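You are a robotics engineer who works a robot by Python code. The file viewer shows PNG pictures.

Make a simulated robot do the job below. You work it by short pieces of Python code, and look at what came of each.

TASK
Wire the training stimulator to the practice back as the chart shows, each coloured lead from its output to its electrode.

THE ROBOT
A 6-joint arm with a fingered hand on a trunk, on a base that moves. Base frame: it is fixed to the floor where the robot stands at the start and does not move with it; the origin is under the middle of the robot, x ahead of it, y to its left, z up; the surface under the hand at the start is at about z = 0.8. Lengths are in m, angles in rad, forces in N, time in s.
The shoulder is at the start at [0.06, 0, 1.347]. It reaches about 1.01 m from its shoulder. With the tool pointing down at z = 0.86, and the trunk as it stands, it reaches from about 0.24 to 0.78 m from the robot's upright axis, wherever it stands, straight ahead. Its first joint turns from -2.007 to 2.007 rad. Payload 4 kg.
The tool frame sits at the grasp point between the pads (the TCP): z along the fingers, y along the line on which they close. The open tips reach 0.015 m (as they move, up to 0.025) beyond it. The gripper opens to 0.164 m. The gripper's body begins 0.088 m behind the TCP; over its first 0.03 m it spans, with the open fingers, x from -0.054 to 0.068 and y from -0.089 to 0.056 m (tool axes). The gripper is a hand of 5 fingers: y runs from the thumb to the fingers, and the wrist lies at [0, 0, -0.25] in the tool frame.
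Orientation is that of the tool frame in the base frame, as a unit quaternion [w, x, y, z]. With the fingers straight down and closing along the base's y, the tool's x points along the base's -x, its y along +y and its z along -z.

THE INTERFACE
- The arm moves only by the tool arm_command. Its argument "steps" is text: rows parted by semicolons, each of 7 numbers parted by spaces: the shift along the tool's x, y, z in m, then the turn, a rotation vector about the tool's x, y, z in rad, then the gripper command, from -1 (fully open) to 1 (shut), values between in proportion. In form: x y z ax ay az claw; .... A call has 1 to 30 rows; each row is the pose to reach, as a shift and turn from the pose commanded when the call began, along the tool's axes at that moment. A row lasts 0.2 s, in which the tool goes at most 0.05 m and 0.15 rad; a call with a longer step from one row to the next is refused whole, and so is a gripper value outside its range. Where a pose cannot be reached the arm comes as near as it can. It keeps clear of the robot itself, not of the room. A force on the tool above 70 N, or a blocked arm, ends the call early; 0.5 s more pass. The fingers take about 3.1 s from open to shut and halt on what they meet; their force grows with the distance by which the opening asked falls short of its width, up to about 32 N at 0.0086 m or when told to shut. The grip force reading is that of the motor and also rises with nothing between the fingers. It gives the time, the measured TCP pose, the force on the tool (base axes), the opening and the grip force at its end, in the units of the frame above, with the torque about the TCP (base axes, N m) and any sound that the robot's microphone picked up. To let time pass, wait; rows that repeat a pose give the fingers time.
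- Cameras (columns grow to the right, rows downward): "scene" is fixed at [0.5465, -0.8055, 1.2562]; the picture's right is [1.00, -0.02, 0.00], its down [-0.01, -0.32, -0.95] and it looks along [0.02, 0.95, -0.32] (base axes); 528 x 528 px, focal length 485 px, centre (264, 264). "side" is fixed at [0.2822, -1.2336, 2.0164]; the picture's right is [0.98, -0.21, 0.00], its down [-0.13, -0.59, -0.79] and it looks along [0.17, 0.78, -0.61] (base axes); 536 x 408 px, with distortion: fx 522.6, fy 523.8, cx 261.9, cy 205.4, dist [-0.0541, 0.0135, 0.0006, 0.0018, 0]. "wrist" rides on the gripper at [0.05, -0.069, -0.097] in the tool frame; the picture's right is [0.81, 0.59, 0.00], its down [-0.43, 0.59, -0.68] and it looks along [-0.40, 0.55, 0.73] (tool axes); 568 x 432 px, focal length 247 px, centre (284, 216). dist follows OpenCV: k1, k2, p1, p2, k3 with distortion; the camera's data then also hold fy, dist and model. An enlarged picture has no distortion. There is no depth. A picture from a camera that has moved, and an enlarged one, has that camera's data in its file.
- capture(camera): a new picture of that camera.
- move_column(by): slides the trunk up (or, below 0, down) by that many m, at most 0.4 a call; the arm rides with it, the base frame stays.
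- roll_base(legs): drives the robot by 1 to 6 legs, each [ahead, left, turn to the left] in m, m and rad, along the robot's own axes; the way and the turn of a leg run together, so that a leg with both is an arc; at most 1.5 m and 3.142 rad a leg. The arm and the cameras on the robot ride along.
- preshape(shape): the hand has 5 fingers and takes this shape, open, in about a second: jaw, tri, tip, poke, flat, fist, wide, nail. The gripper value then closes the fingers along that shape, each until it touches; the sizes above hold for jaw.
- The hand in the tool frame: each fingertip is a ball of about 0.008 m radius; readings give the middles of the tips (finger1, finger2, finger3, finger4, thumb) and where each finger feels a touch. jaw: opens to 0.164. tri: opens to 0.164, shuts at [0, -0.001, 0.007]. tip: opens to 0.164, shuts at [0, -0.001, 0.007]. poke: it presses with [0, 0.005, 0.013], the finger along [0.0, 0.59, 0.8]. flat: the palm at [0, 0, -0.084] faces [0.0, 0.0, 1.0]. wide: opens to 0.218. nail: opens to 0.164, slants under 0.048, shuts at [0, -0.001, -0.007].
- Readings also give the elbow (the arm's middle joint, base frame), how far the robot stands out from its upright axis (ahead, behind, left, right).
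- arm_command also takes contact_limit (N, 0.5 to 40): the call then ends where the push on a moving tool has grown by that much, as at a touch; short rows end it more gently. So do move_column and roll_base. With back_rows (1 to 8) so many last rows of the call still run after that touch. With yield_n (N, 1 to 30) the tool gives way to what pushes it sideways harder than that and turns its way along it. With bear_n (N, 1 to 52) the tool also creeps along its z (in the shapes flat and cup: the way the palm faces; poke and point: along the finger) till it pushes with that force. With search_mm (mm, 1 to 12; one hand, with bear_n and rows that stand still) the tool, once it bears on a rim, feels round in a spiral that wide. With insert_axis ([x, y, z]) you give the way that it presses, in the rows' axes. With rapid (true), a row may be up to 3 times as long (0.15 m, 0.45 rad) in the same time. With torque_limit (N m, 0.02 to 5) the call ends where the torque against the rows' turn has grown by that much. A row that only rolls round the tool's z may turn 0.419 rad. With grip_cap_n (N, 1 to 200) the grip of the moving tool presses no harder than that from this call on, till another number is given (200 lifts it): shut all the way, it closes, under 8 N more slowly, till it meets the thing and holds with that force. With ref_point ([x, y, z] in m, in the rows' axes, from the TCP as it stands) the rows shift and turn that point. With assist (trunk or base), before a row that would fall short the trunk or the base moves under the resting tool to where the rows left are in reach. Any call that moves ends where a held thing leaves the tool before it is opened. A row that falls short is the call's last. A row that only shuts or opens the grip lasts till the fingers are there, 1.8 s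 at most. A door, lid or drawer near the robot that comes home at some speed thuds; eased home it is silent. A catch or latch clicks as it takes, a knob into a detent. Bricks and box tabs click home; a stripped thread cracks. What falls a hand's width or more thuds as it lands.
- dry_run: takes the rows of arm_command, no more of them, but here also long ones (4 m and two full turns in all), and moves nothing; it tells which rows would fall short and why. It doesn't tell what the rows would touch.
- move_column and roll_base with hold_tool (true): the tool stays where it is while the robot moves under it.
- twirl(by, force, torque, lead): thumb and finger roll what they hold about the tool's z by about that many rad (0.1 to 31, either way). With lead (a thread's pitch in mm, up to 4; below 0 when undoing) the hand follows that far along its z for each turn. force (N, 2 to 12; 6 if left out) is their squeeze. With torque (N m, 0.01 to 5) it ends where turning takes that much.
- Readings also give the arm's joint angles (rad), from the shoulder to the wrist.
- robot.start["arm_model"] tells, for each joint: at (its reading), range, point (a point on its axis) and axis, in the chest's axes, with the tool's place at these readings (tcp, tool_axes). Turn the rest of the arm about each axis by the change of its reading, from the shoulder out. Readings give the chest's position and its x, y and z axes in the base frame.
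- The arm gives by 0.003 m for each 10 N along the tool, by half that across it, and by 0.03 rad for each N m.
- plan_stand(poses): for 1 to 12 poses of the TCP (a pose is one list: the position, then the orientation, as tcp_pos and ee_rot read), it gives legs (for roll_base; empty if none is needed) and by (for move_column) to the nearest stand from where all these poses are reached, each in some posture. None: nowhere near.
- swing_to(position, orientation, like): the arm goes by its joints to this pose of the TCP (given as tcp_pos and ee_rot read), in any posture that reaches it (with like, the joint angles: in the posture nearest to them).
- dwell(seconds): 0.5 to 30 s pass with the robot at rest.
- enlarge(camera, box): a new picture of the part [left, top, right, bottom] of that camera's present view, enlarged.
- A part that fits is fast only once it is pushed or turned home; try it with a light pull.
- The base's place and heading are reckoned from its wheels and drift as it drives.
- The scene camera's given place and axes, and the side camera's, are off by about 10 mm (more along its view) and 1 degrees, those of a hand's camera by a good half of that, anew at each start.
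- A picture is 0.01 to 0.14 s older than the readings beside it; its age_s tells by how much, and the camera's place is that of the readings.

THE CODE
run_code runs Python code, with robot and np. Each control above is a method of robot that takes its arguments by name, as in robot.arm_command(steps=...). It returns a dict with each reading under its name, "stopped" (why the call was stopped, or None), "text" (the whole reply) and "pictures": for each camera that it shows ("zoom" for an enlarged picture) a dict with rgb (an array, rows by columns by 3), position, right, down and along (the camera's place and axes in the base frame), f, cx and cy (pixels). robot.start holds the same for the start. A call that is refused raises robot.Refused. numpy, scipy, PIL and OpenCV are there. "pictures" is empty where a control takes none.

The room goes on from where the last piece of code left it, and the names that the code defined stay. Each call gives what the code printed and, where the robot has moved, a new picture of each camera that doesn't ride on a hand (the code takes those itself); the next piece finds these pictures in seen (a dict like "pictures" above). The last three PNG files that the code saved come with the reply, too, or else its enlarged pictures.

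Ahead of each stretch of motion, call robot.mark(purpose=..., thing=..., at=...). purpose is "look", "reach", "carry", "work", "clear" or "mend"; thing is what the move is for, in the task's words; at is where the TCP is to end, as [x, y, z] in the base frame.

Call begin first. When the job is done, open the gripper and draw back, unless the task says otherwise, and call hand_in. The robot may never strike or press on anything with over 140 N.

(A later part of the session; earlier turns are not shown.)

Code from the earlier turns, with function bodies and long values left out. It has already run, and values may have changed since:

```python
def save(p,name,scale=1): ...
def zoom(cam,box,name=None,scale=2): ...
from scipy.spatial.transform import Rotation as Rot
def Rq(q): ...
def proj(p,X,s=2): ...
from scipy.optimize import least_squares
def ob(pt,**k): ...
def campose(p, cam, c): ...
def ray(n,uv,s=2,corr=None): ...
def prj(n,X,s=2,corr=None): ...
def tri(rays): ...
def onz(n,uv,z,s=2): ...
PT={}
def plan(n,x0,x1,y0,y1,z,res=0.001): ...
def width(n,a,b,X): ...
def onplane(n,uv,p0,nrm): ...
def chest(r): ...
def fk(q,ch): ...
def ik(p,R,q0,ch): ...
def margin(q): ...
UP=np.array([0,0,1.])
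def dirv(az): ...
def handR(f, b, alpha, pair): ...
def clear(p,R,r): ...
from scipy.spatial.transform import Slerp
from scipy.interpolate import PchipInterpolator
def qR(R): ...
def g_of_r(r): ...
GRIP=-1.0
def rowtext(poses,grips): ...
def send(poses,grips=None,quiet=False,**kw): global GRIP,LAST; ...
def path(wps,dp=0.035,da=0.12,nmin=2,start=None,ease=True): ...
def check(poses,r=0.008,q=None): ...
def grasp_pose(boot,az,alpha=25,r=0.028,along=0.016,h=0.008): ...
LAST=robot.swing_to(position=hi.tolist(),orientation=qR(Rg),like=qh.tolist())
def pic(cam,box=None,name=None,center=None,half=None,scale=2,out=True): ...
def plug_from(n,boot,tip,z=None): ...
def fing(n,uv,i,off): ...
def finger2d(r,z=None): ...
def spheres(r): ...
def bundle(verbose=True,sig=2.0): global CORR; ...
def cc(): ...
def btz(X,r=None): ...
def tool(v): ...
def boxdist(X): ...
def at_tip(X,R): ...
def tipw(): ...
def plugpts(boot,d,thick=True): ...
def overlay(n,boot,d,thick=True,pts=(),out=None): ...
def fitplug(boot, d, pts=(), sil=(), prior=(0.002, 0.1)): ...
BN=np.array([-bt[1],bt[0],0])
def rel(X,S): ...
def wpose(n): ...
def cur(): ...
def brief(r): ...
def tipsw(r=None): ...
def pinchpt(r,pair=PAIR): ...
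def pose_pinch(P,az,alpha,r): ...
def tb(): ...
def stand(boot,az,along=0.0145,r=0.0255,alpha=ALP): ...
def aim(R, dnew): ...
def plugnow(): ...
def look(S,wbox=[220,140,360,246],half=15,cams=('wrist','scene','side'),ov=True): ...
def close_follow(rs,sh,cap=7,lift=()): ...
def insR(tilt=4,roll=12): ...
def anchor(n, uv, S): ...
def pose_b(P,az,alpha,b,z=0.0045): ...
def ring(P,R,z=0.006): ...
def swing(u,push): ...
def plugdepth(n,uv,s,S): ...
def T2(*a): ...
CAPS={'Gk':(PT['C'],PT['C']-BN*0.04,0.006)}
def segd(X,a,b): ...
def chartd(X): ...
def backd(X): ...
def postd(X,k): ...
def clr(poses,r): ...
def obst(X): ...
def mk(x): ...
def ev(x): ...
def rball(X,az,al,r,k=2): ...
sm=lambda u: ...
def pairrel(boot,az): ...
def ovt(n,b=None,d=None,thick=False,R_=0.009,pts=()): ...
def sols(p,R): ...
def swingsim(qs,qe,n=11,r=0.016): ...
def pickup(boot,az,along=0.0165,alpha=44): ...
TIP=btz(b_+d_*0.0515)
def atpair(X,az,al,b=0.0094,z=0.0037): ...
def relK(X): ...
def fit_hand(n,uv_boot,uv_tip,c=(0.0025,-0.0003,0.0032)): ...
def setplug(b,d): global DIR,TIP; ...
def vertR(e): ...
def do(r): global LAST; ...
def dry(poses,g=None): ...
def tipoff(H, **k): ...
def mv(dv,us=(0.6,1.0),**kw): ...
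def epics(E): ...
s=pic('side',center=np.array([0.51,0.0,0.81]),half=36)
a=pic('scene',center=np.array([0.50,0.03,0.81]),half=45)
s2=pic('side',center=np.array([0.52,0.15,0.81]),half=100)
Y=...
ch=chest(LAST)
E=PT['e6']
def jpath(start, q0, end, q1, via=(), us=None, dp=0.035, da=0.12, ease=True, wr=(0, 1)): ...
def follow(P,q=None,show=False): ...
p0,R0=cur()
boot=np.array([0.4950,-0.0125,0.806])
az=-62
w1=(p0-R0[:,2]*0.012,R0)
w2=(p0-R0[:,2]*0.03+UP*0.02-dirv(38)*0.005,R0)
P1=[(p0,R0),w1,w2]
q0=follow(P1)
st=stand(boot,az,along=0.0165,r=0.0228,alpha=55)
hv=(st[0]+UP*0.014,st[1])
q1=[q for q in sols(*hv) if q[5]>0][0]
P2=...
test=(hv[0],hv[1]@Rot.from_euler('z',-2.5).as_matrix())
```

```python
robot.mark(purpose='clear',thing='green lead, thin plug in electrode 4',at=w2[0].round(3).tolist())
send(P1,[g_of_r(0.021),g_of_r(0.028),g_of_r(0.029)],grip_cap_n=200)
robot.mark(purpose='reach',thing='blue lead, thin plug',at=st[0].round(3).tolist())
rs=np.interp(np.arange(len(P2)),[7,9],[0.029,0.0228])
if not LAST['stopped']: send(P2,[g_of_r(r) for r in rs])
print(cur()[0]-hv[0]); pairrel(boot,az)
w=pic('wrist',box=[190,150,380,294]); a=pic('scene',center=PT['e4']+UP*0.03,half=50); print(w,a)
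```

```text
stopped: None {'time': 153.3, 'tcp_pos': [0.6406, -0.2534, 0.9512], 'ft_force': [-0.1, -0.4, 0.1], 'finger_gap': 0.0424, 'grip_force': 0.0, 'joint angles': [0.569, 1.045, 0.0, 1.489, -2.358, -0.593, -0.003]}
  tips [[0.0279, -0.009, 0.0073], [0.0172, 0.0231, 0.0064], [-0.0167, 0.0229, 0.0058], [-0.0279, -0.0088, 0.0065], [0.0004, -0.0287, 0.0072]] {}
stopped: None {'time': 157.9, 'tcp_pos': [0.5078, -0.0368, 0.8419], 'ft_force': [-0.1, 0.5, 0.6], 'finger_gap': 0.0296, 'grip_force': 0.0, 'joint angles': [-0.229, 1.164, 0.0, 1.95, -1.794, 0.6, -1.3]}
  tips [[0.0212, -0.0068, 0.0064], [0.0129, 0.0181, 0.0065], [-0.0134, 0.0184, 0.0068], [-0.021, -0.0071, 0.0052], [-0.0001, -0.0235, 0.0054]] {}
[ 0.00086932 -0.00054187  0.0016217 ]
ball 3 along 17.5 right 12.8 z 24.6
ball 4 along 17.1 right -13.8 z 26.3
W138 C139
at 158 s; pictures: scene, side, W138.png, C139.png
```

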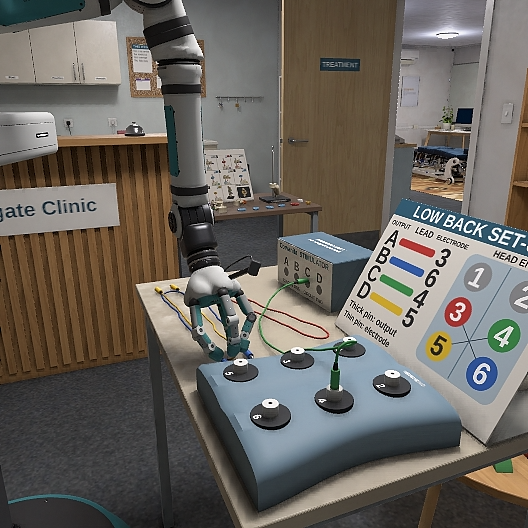

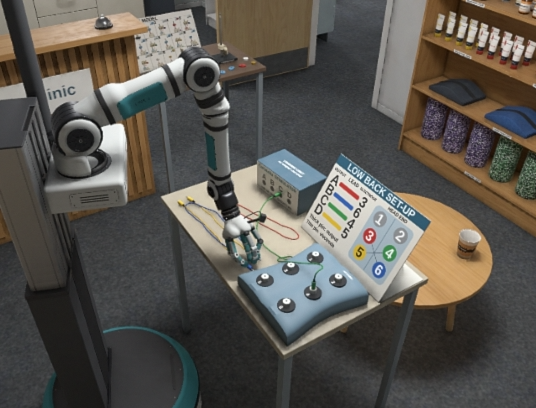

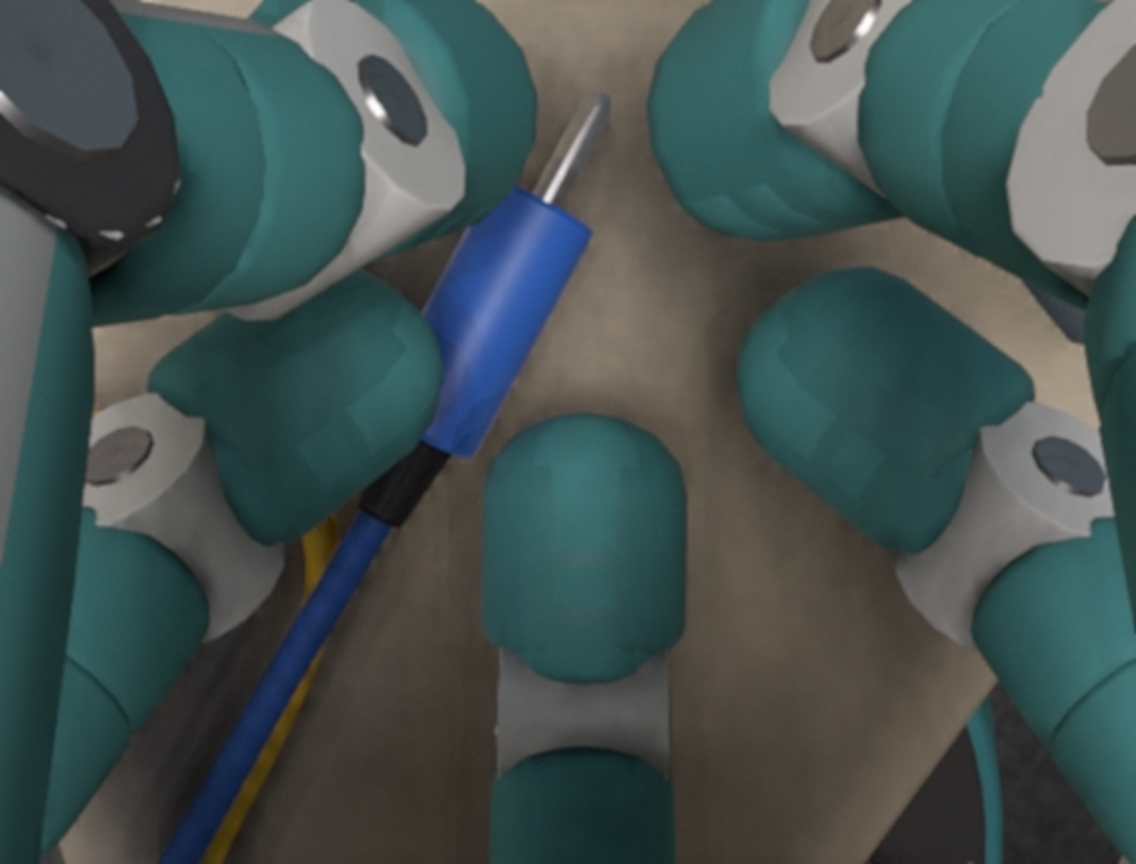

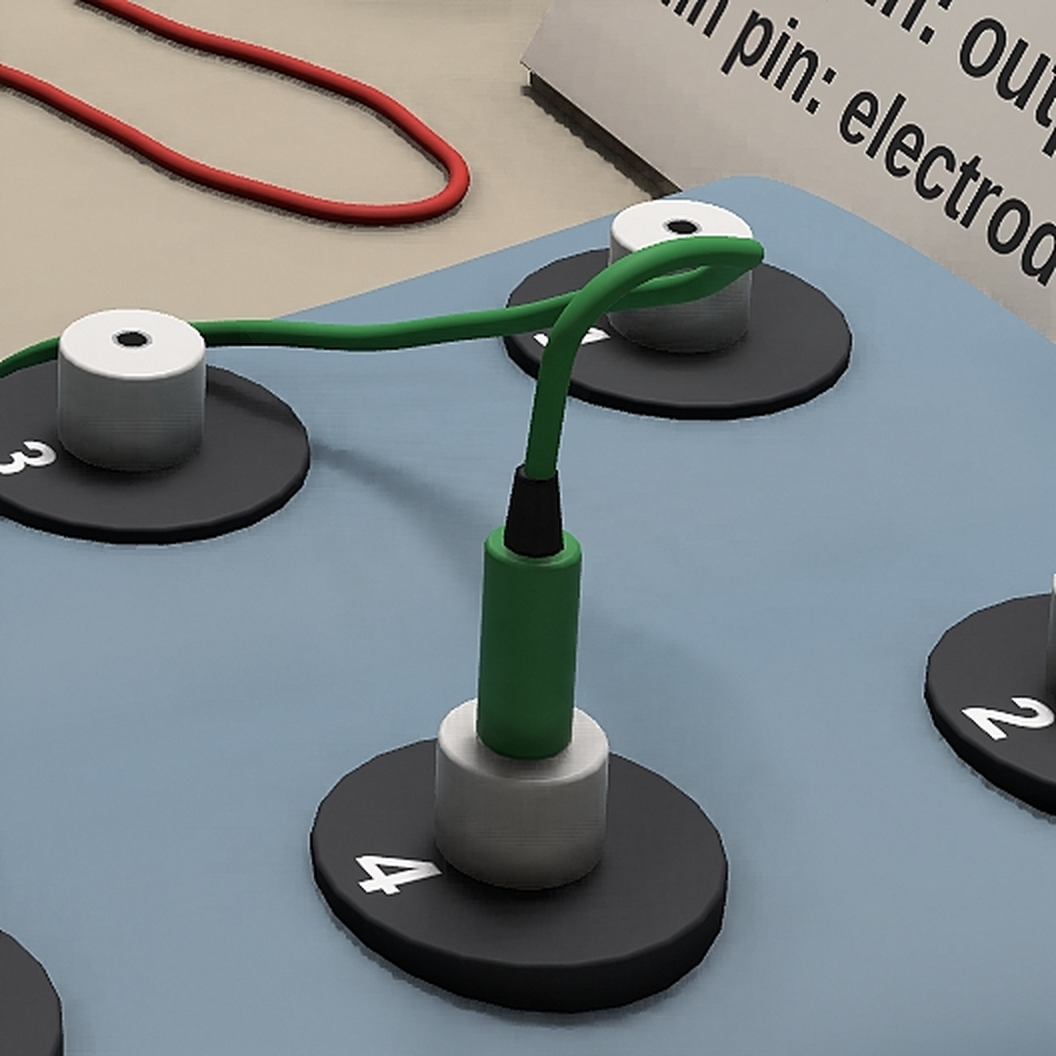

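```python
a=pic('scene',center=PT['e4']+UP*0.005,half=14); overlay(a,PT['e4']+UP*0.038,-UP,thick=False,pts=[PT['e4']])
a2=pic('scene',center=PT['C']-BN*0.012,half=14)
print(plug_from('W138',(379,519),(604,95)),plug_from('W138',(379,519),(604,95),z=0.807))
```

```text
(array([ 0.49490538, -0.01661032,  0.806     ]), np.float64(-60.62579946860795), np.float64(0.05223390993397856)) (array([ 0.49528437, -0.01659147,  0.807     ]), np.float64(-60.6257994686079), np.float64(0.05189242403589977))
at 158 s; pictures: C140.png, C140_o.png, C141.png
```

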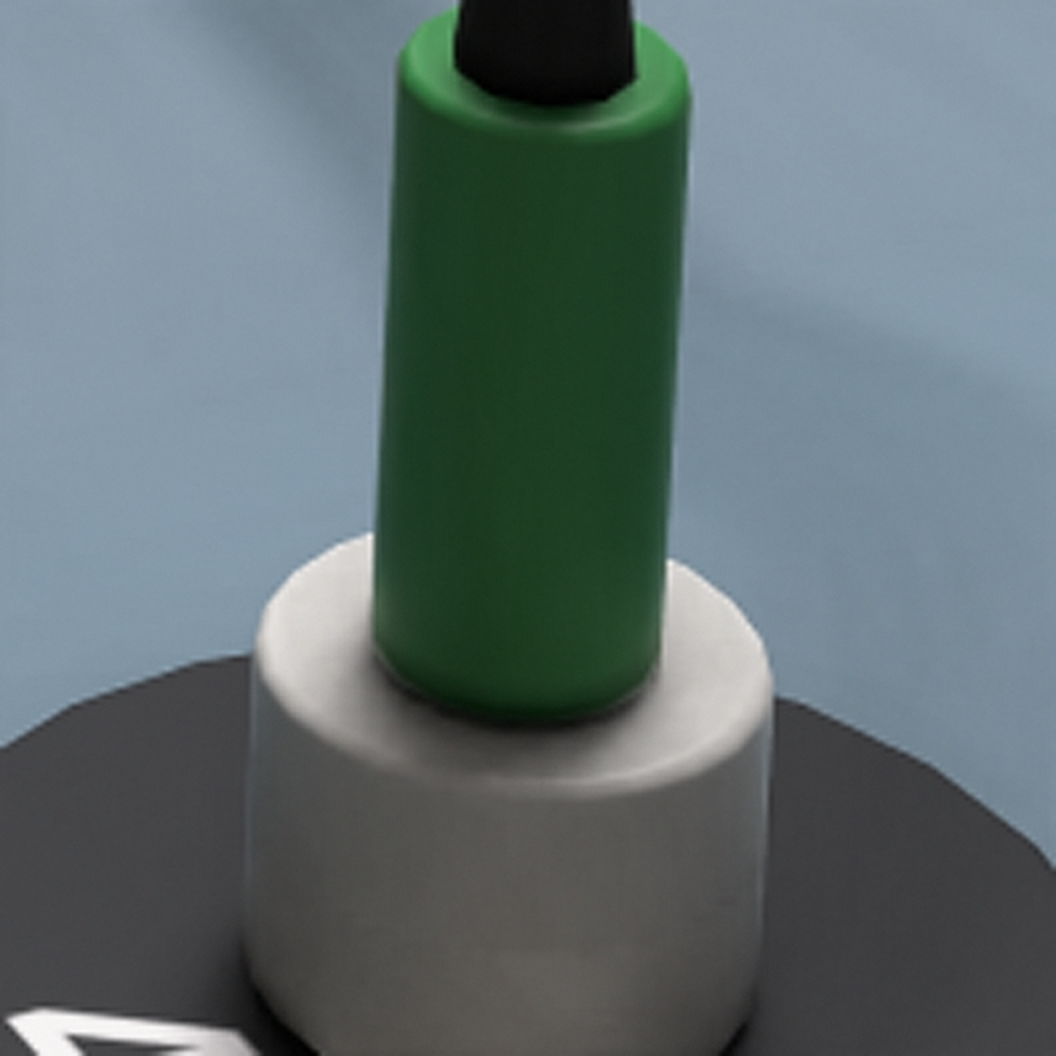

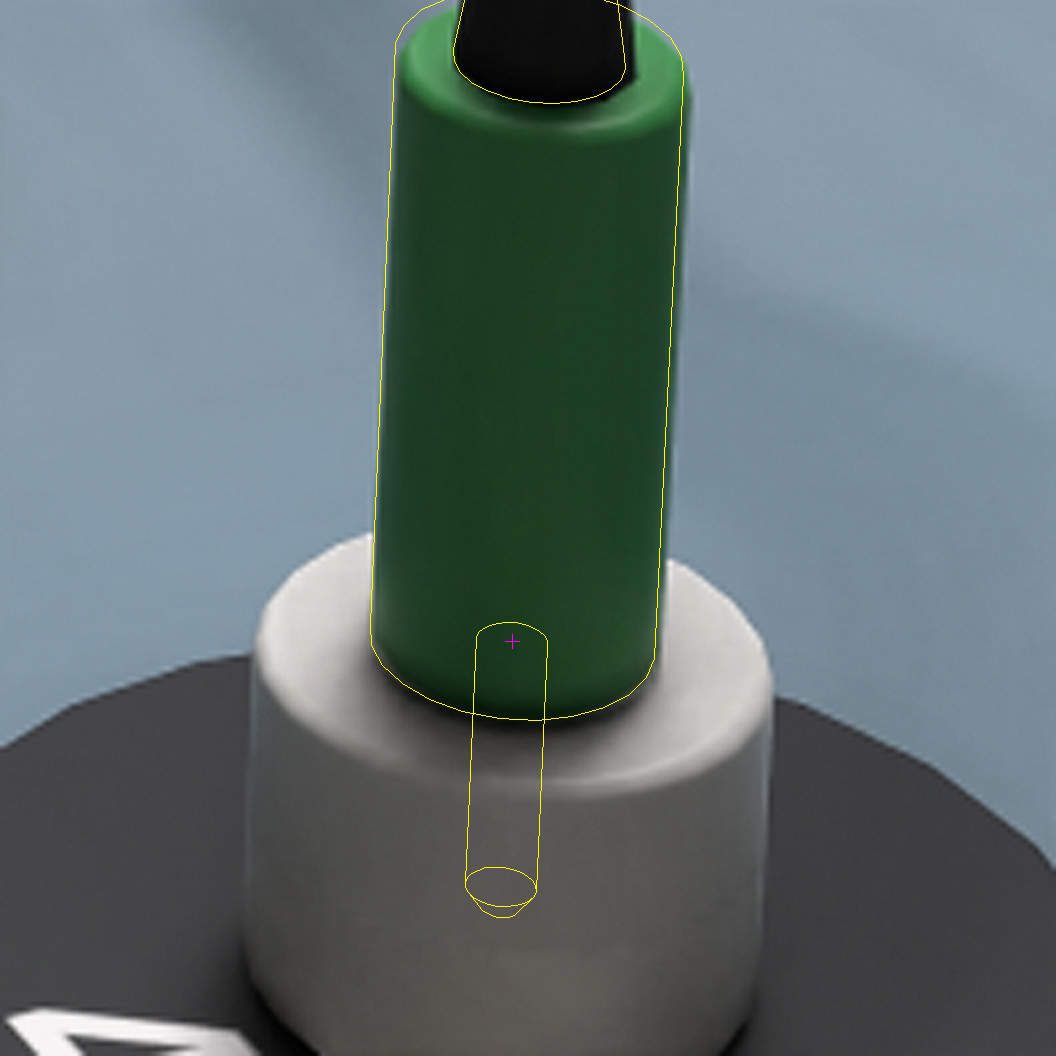

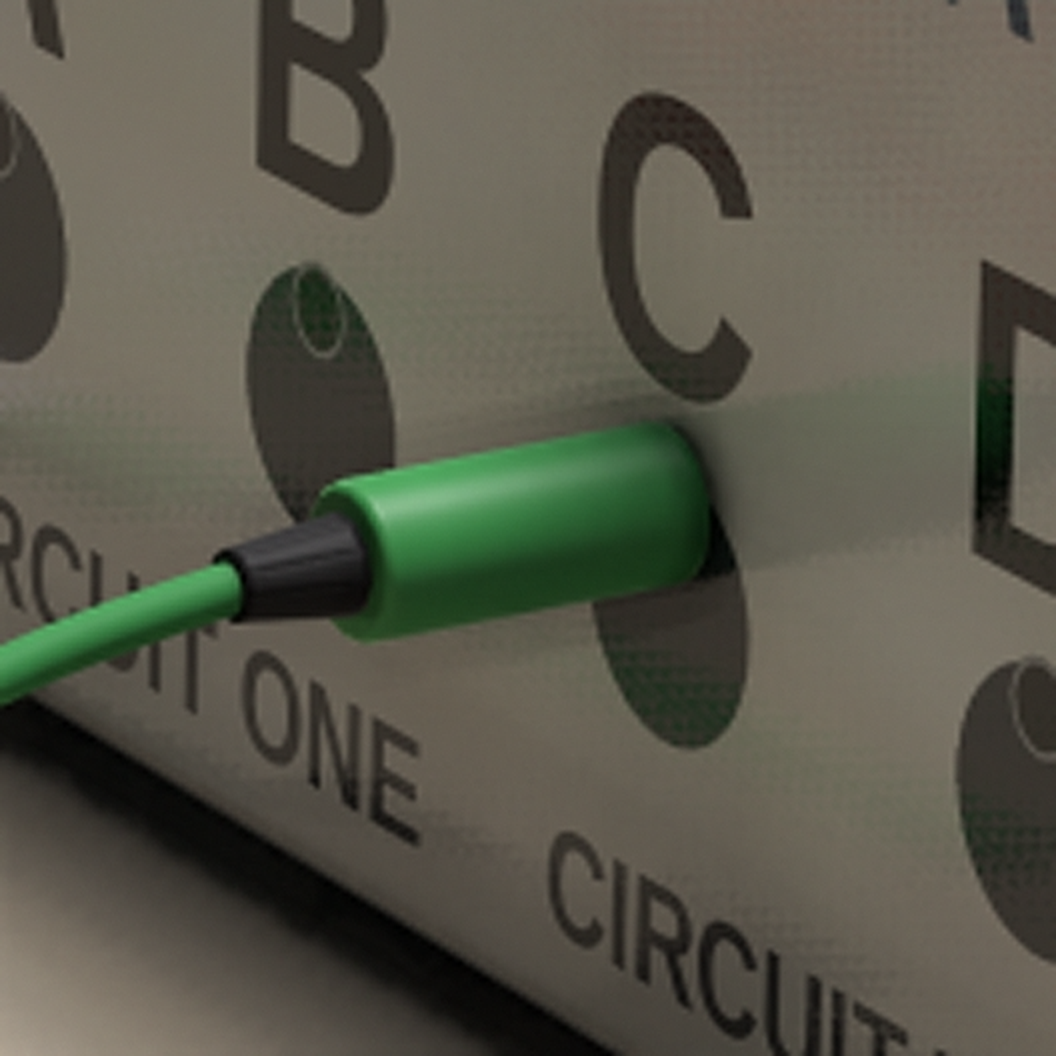

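```python
boot=np.array([0.4951,-0.0166,0.806]); az=-60.6
pickup(boot,az,alpha=55)
w=pic('wrist',box=[190,150,380,294]); a=pic('scene',center=boot+dirv(az)*0.015+UP*0.025,half=26); s=pic('side',center=boot+dirv(az)*0.02+UP*0.02,half=18); print(w,a,s)
```

```text
stopped: stopped in row 6: the force on the tool changed by as much as was asked; the commanded pose now lies on the row's line, as far along as the tool got {'time': 160.0, 'tcp_pos': [0.509, -0.0395, 0.8236], 'ft_force': [-0.2, -0.1, 4.4], 'finger_gap': 0.0302, 'grip_force': 0.1, 'joint angles': [-0.222, 1.213, 0.0, 1.92, -1.85, 0.607, -1.272]}
  tips [[0.0212, -0.0068, 0.0064], [0.0129, 0.0181, 0.0065], [-0.0134, 0.0184, 0.0068], [-0.021, -0.0071, 0.0052], [-0.0001, -0.0235, 0.0054]] {'touch': [None, None, [-0.0187, 0.0184, 0.011], [-0.0256, -0.0029, 0.01], None]}
tips btz [[-22.3, 0.1, 6.4], [-6.7, 21.2, 6.5], [18.4, 13.4, 6.8], [17.8, -13.2, 5.2], [-7.2, -22.4, 5.4]]
touch btz [None, None, [23.5, 11.7, 11.0], [23.5, -10.7, 10.0], None]
ball 3 along 16.3 right 13.5 z 7.4
ball 4 along 15.9 right -13.1 z 9.0
stopped: None {'time': 162.8, 'tcp_pos': [0.505, -0.036, 0.8314], 'ft_force': [-0.3, 0.0, -1.0], 'finger_gap': 0.0231, 'grip_force': 6.8, 'joint angles': [-0.232, 1.192, 0.0, 1.941, -1.836, 0.609, -1.276]}
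  tips [[0.0097, -0.0033, 0.002], [0.0068, 0.0091, 0.0026], [-0.0064, 0.013, 0.004], [-0.0124, -0.0078, 0.0034], [0.0, -0.014, 0.003]] {'touch': [None, None, [-0.0073, 0.0103, 0.0051], [-0.0105, -0.0044, 0.0052], None]}
tips btz [[-10.2, -0.1, 2.0], [-3.7, 10.8, 2.6], [10.1, 10.4, 4.0], [9.4, -11.3, 3.4], [-4.3, -13.3, 3.0]]
touch btz [None, None, [10.1, 7.5, 5.1], [8.6, -7.4, 5.2], None]
0.0217 [[ 0.4944 -0.036   0.8221]
 [ 0.5134 -0.0256  0.8229]]
W142 C143 S144
at 165 s; pictures: scene, side, W142.png, C143.png, S144.png
```

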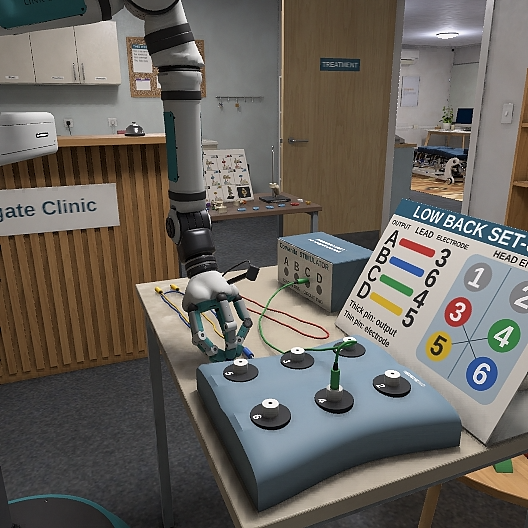

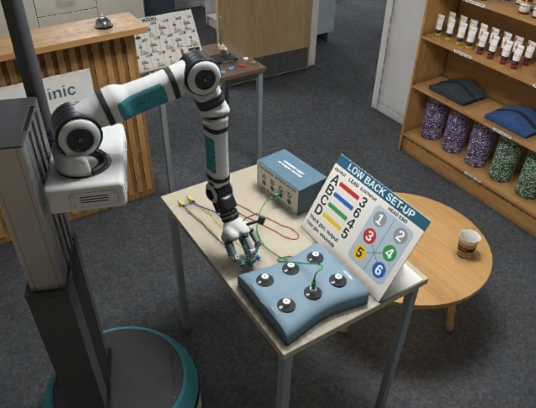

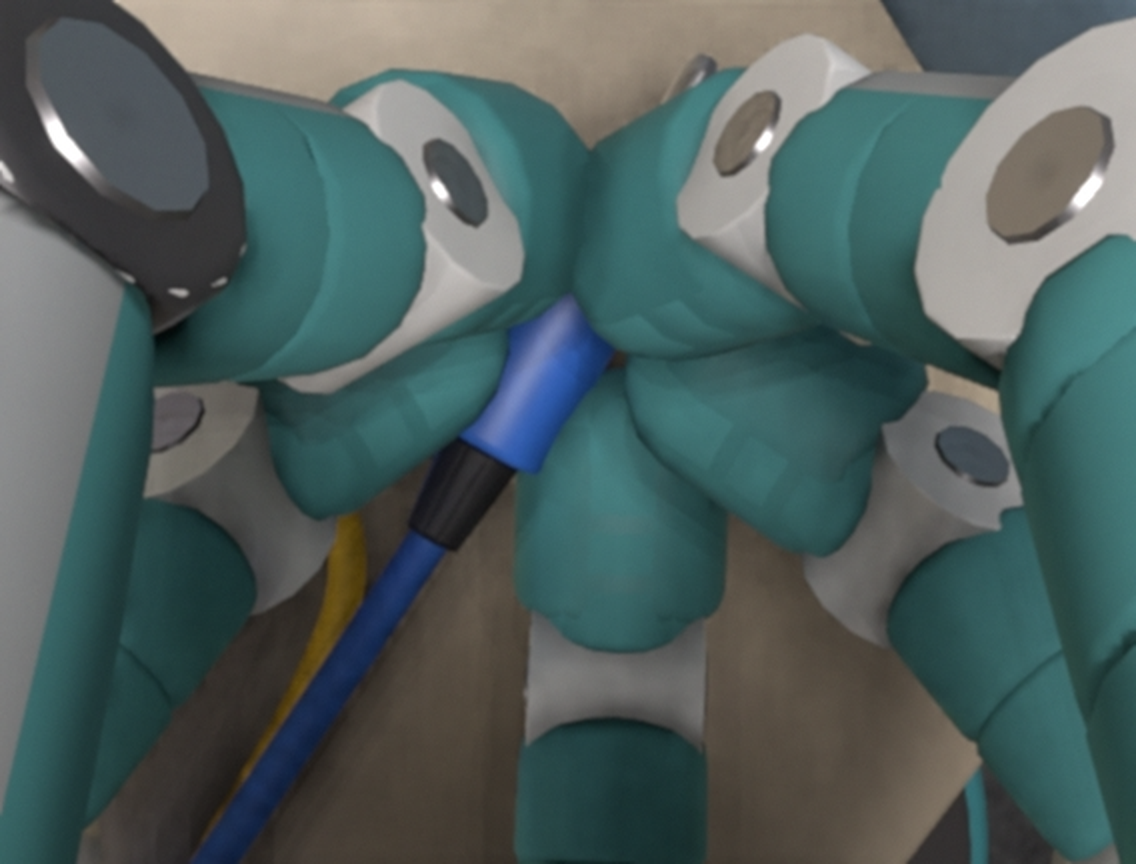

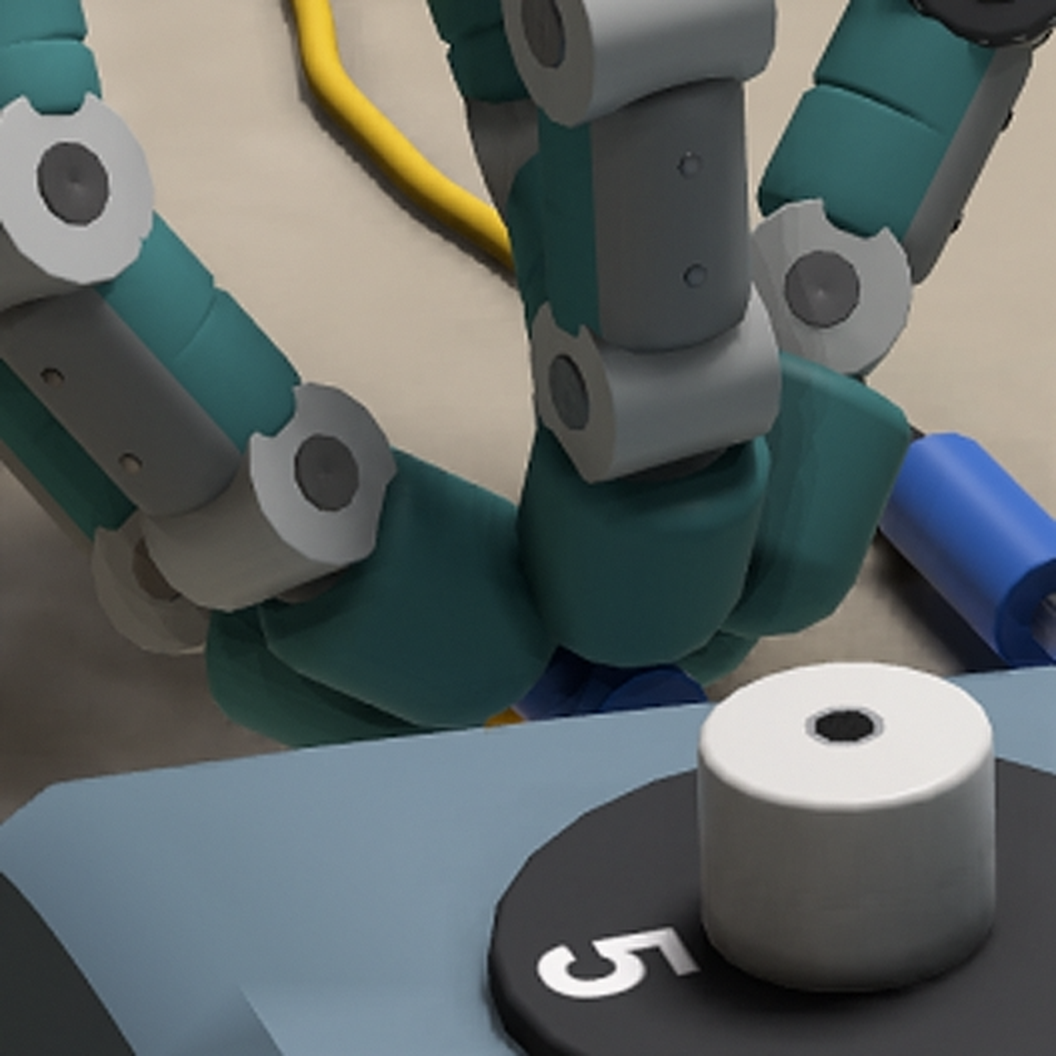

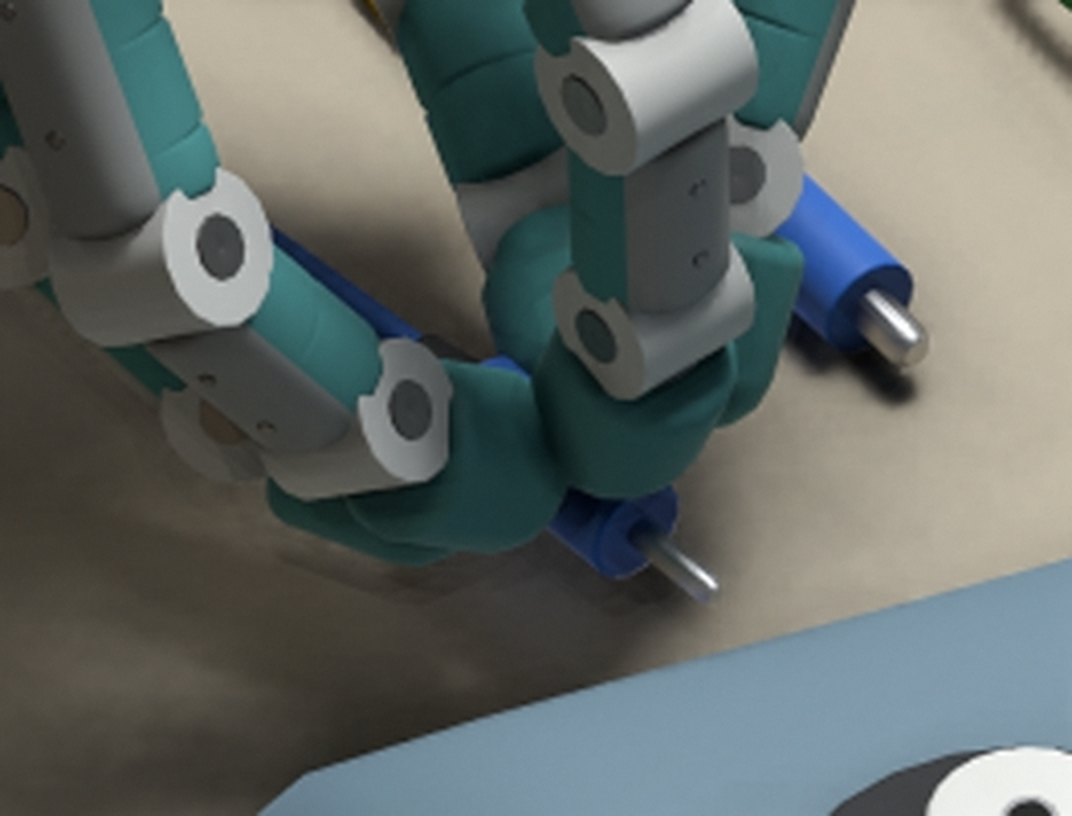

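```python
b_,d_=fitplug(boot+UP*0.012,dirv(az),pts=[('W142',(431,538),0),('W142',(707,57),0.0515),('S144',(712,594),0.0515),('W142',(490,455),0.010),('S144',(637,533),0.038)],prior=(0.01,0.3)); print(b_,d_)
print('boot btz',btz(b_).round(4),'pinch',btz(b_+d_*0.017).round(4)); setplug(b_,d_)
E5=PT['e5']+np.array([-0.001,-0.002,-0.002]); AZT=-66
hov=atpair(E5-dirv(AZT)*0.015+UP*0.021,AZT,54)
p0,R0=cur()
w1=(p0+UP*0.04-dirv(az)*0.002,R0); w2=atpair(np.array([0.508,-0.075,0.905]),-63,55)
PC=path([w1,w2,hov],dp=0.022,da=0.10); follow(PC); clr(PC,0.014)
print('tip clearance',[round(float(backd((p+R@tool(TIP))[None])[0]),3) for p,R in PC])
clr([atpair(E5-dirv(AZT)*0.015+UP*0.0,AZT,32)],0.012)
```

```text
res [-1.4 -0.1  0.6 -2.9  0.7  0.4  2.2 -0.5 -0.   1.5  0.3 -0.6  0.6 -0.4
 -0.3  0.  -0.1  0.2 -0.  -0.2]
[ 0.49523863 -0.0179214   0.81846198] [ 0.49467263 -0.86716129  0.05770857]
boot btz [ 0.0247  0.0008 -0.0019] pinch [0.0102 0.0007 0.0071]
TIP [-0.0192  0.0005  0.0251] DIR [-0.851 -0.006  0.524] alpha 58.4
rows 10 margin 0.48 step 0.06 [ 0.04  0.98  0.    2.02 -1.86  0.58 -1.47]
{'back': (np.float64(25.2), 0), 'table': (np.float64(22.7), 0), 'e5': (np.float64(7.8), 9)}
tip clearance [0.022, 0.023, 0.023, 0.028, 0.04, 0.042, 0.042, 0.042, 0.041, 0.041]
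{'back': (np.float64(8.1), 0), 'e5': (np.float64(-6.7), 0)}
at 165 s; pictures: none, as the robot has not moved
```

```python
robot.mark(purpose='carry',thing='blue lead, thin plug',at=hov[0].round(3).tolist())
send(PC,GRIP); tb()
w=pic('wrist',box=[190,130,380,274]); a=pic('scene',center=PT['e5']+UP*0.015,half=28); s=pic('side',center=PT['e5']+UP*0.012,half=18); print(w,a,s)
```

```text
stopped: None {'time': 168.0, 'tcp_pos': [0.5284, -0.1561, 0.9124], 'ft_force': [-0.1, -0.2, -0.4], 'finger_gap': 0.0231, 'grip_force': 6.8, 'joint angles': [0.056, 0.979, 0.0, 2.033, -1.885, 0.578, -1.456]}
  tips [[0.0097, -0.0033, 0.002], [0.0068, 0.0091, 0.0026], [-0.0064, 0.013, 0.004], [-0.0124, -0.0078, 0.0034], [0.0, -0.014, 0.003]] {'touch': [None, None, [-0.0074, 0.0099, 0.0054], [-0.0107, -0.0034, 0.0051], None]}
tips btz [[-10.2, -0.1, 2.0], [-3.7, 10.8, 2.6], [10.1, 10.4, 4.0], [9.4, -11.3, 3.4], [-4.3, -13.3, 3.0]]
touch btz [None, None, [10.1, 7.1, 5.4], [9.1, -6.5, 5.1], None]
W145 C146 S147
at 170 s; pictures: scene, side, W145.png, C146.png, S147.png
```

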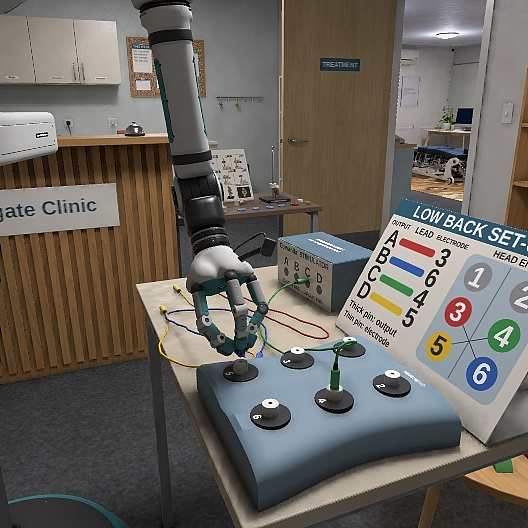

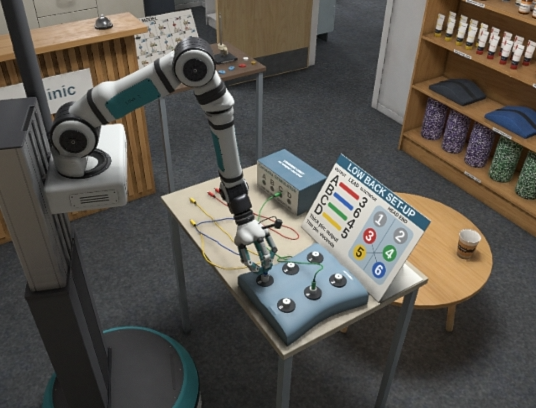

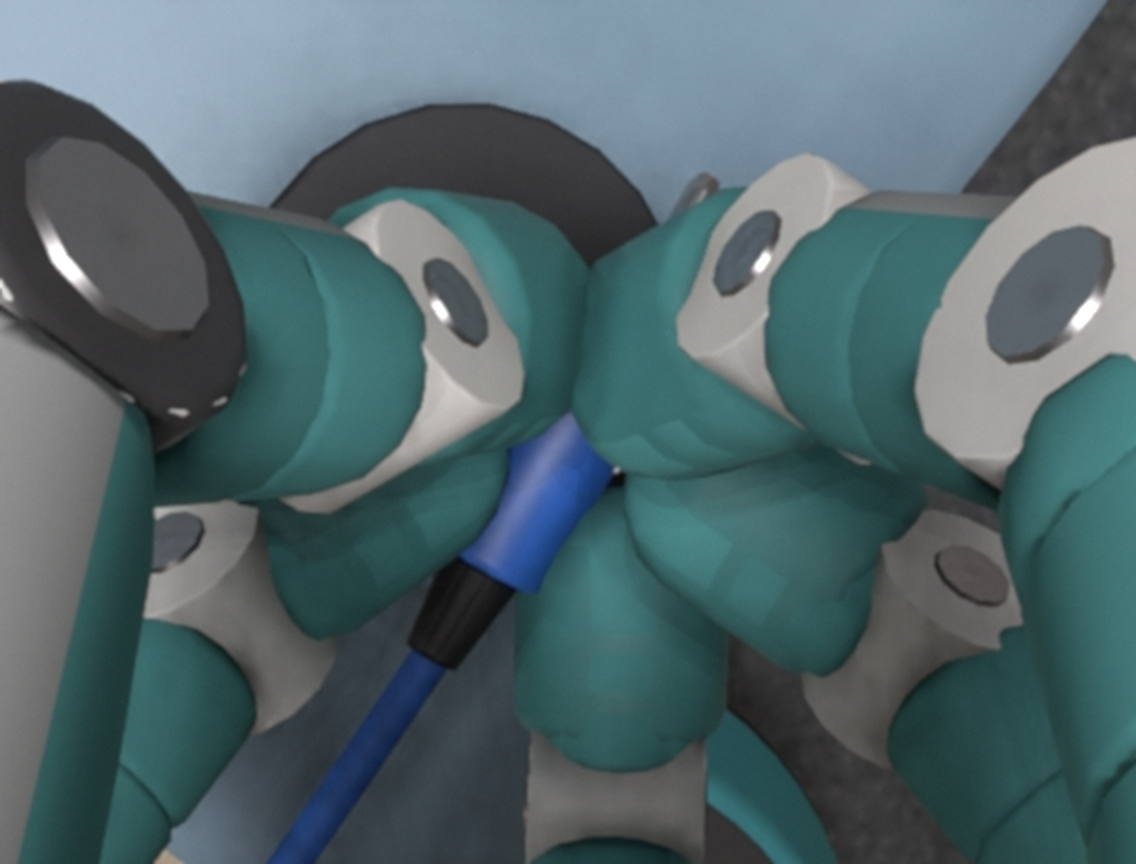

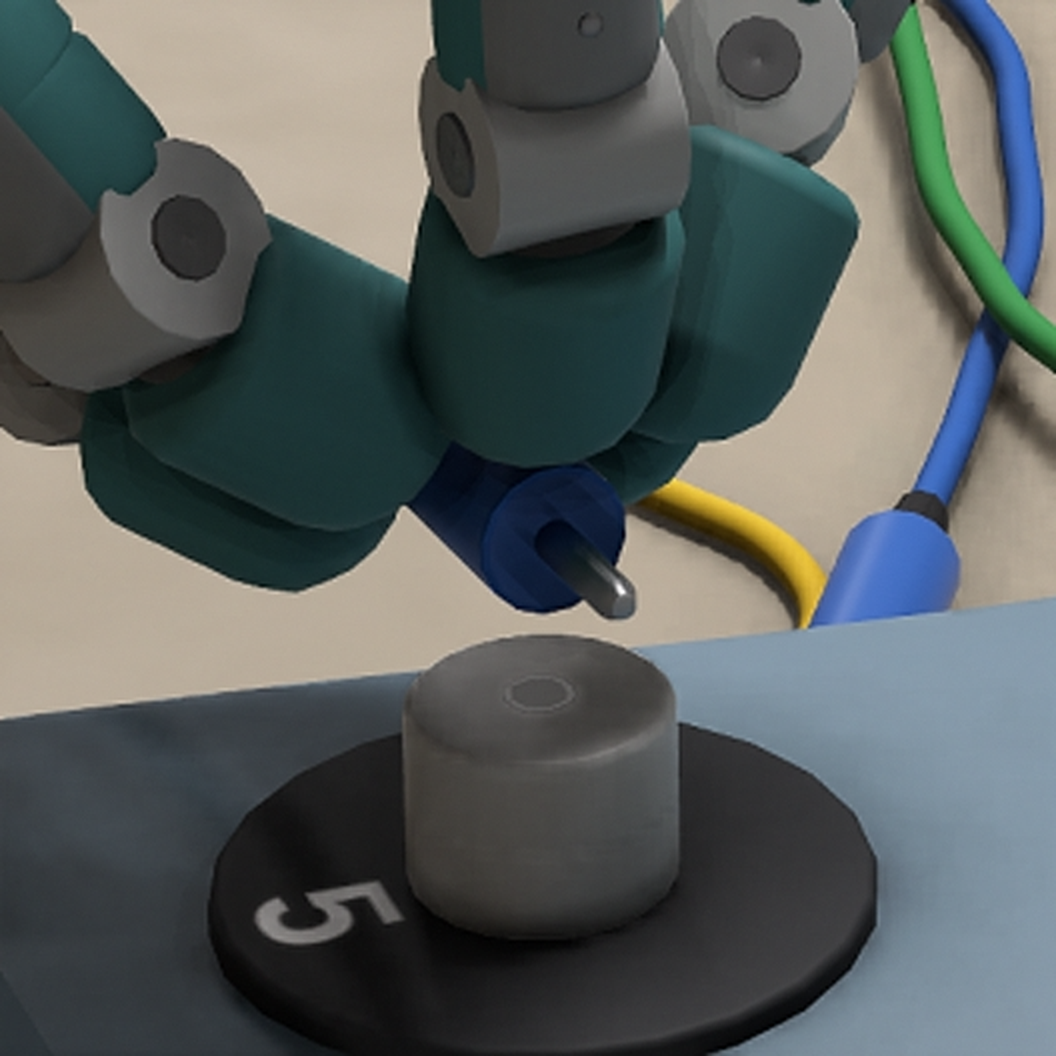

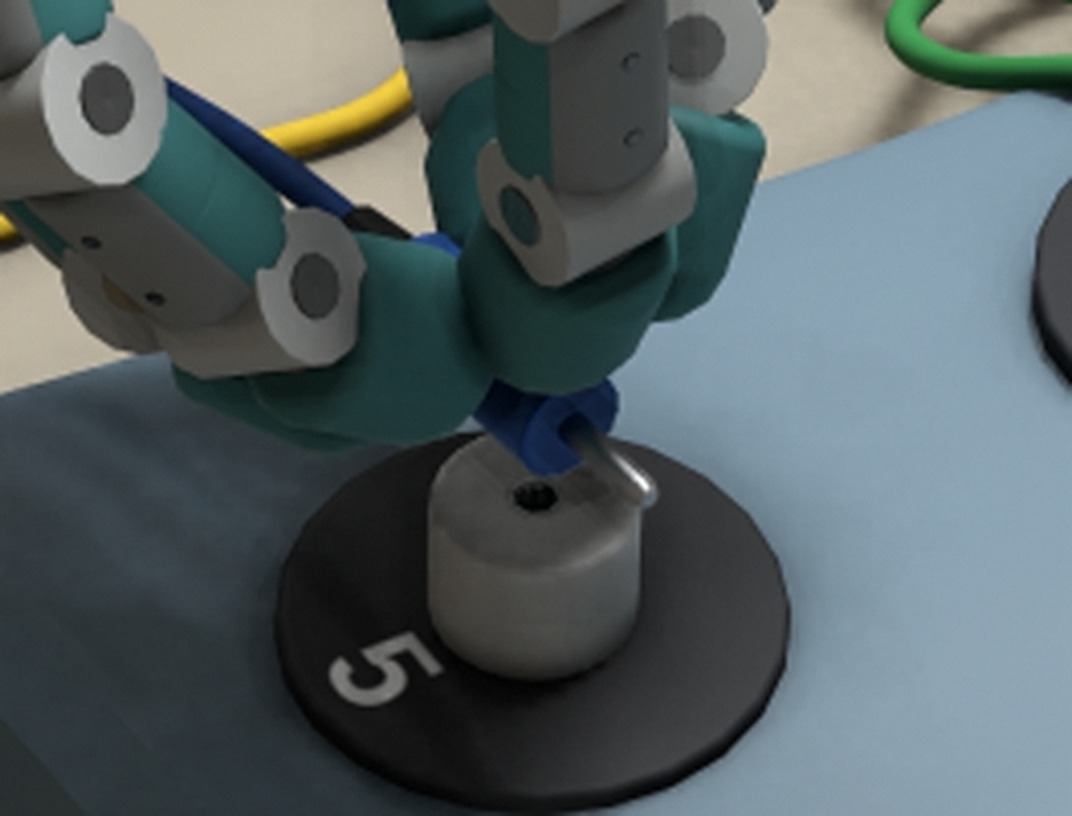

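```python
s=pic('side',center=np.array([0.47,0.12,0.81]),half=80); a=pic('scene',center=np.array([0.45,0.10,0.81]),half=90); w=pic('wrist'); print(s,a,w)
```

```text
S148 C149 W150
at 174 s; pictures: S148.png, C149.png, W150.png
```

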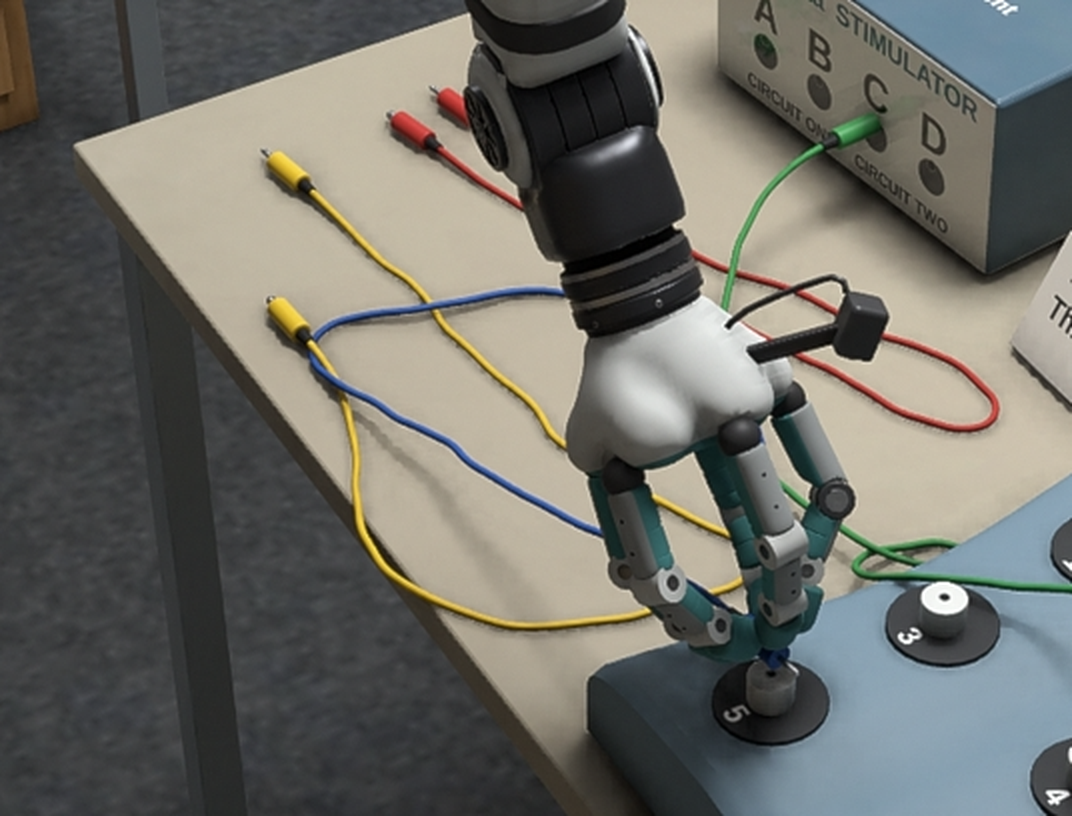

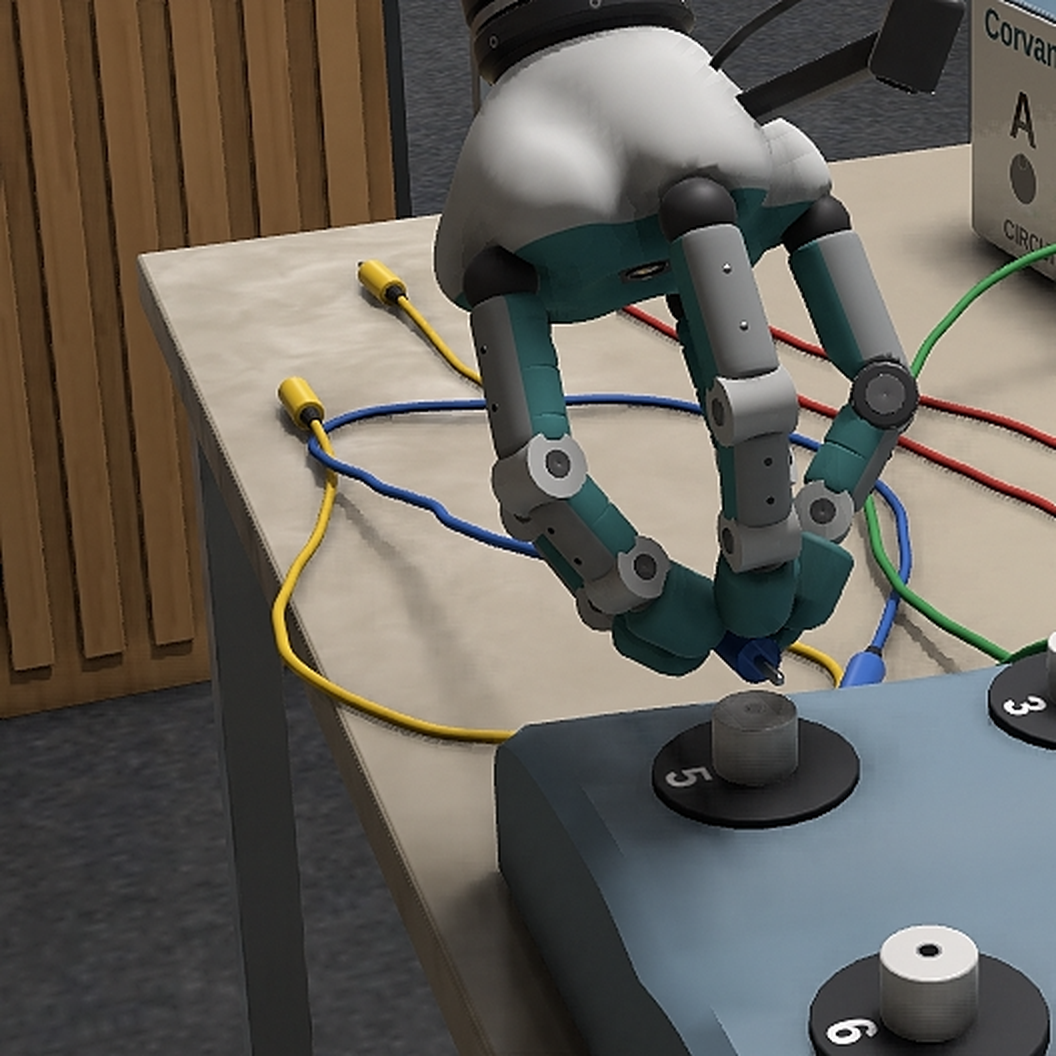

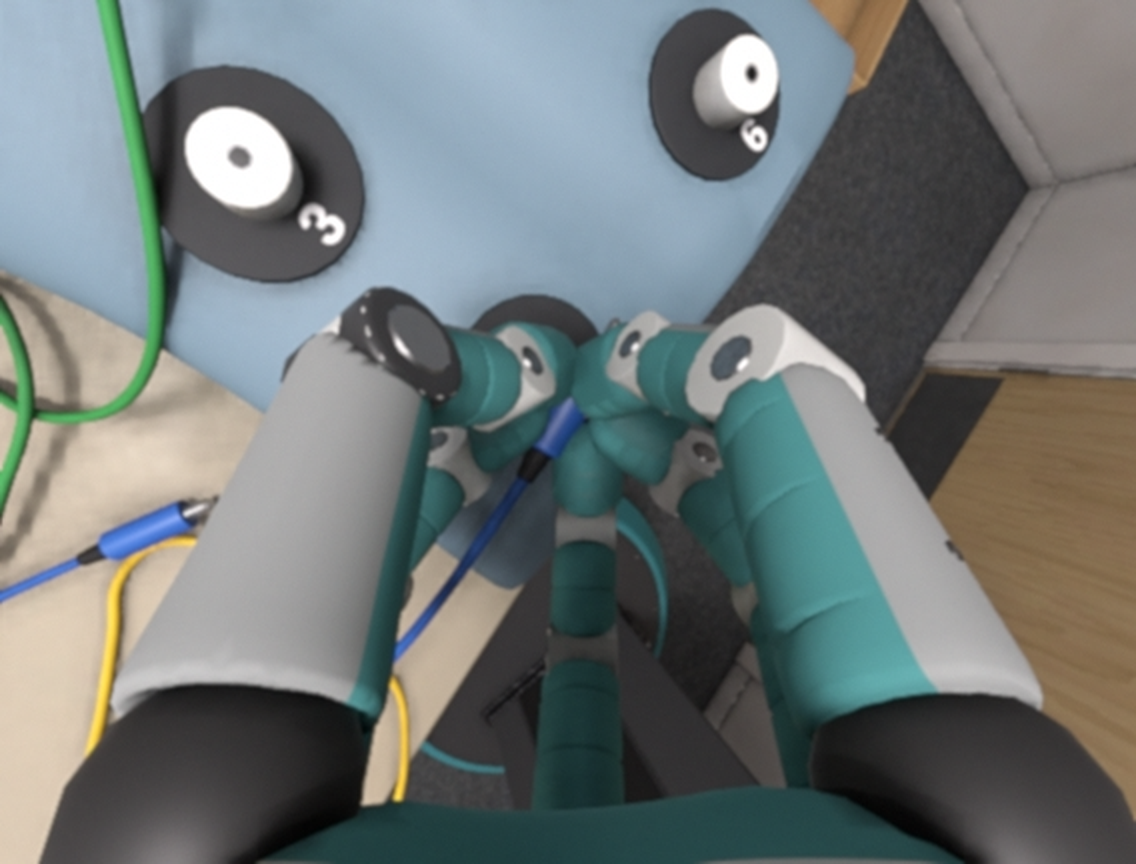

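```python
H=PT['e5']; anchor('C146',(538,693),H); anchor('S147',(535,496),H)
b0,d0_=plugnow()
def handoff(H,obs):
    # shift (hand frame -> camera frame) that lays the modelled plug on the fixed cameras' pictures
    b0,d=plugnow()
    def f(x): return np.r_[np.concatenate([(prj(n,b0+d*s+x)-uv)/3 for n,uv,s in obs]),x/0.004]
    s=least_squares(f,np.zeros(3),x_scale=0.001); print('shift',(s.x*1e3).round(1),s.fun.round(1)); return s.x
sh=handoff(H,[('C146',(622,600),0.0515),('S147',(646,494),0.0515),('C146',(553,538),0.038),('S147',(568,424),0.038)])
Hh=H-sh; dT=dirv(AZT); rT=dirv(AZT-90)
def relH(X): d=X-Hh; return (np.array([d@dT,d@rT,d[2]])*1e3).round(1)
print(Hh,'boot',relH(b0),'tip',relH(tipw()),'pair',[relH(x) for x in tipsw()[2:4]])
# pad outline seen by the hand camera
print([np.linalg.norm(onz('W145',u,Hh[2]-0.018)[:2]-Hh[:2]).round(4) for u in [(275,205),(340,140),(430,105),(520,110),(600,150),(655,220)]])
```

```text
anchor [ 0.1 -0.  -0.1]
anchor [-0.1  0.1  0.1]
shift [0.4 1.4 0.1] [ 0.1  0.4  0.6 -0.2 -0.6 -0.1  0.  -0.2  0.1  0.4  0. ]
[ 0.53287842 -0.16381074  0.88396272] boot [-30.1   2.3  15.1] tip [21.2  1.7 19. ] pair [array([-14.9,  11.8,  18.9]), array([-14.7,  -9.8,  19.9])]
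[np.float64(0.0268), np.float64(0.0269), np.float64(0.0269), np.float64(0.027), np.float64(0.0272), np.float64(0.0269)]
at 176 s; pictures: none, as the robot has not moved
```

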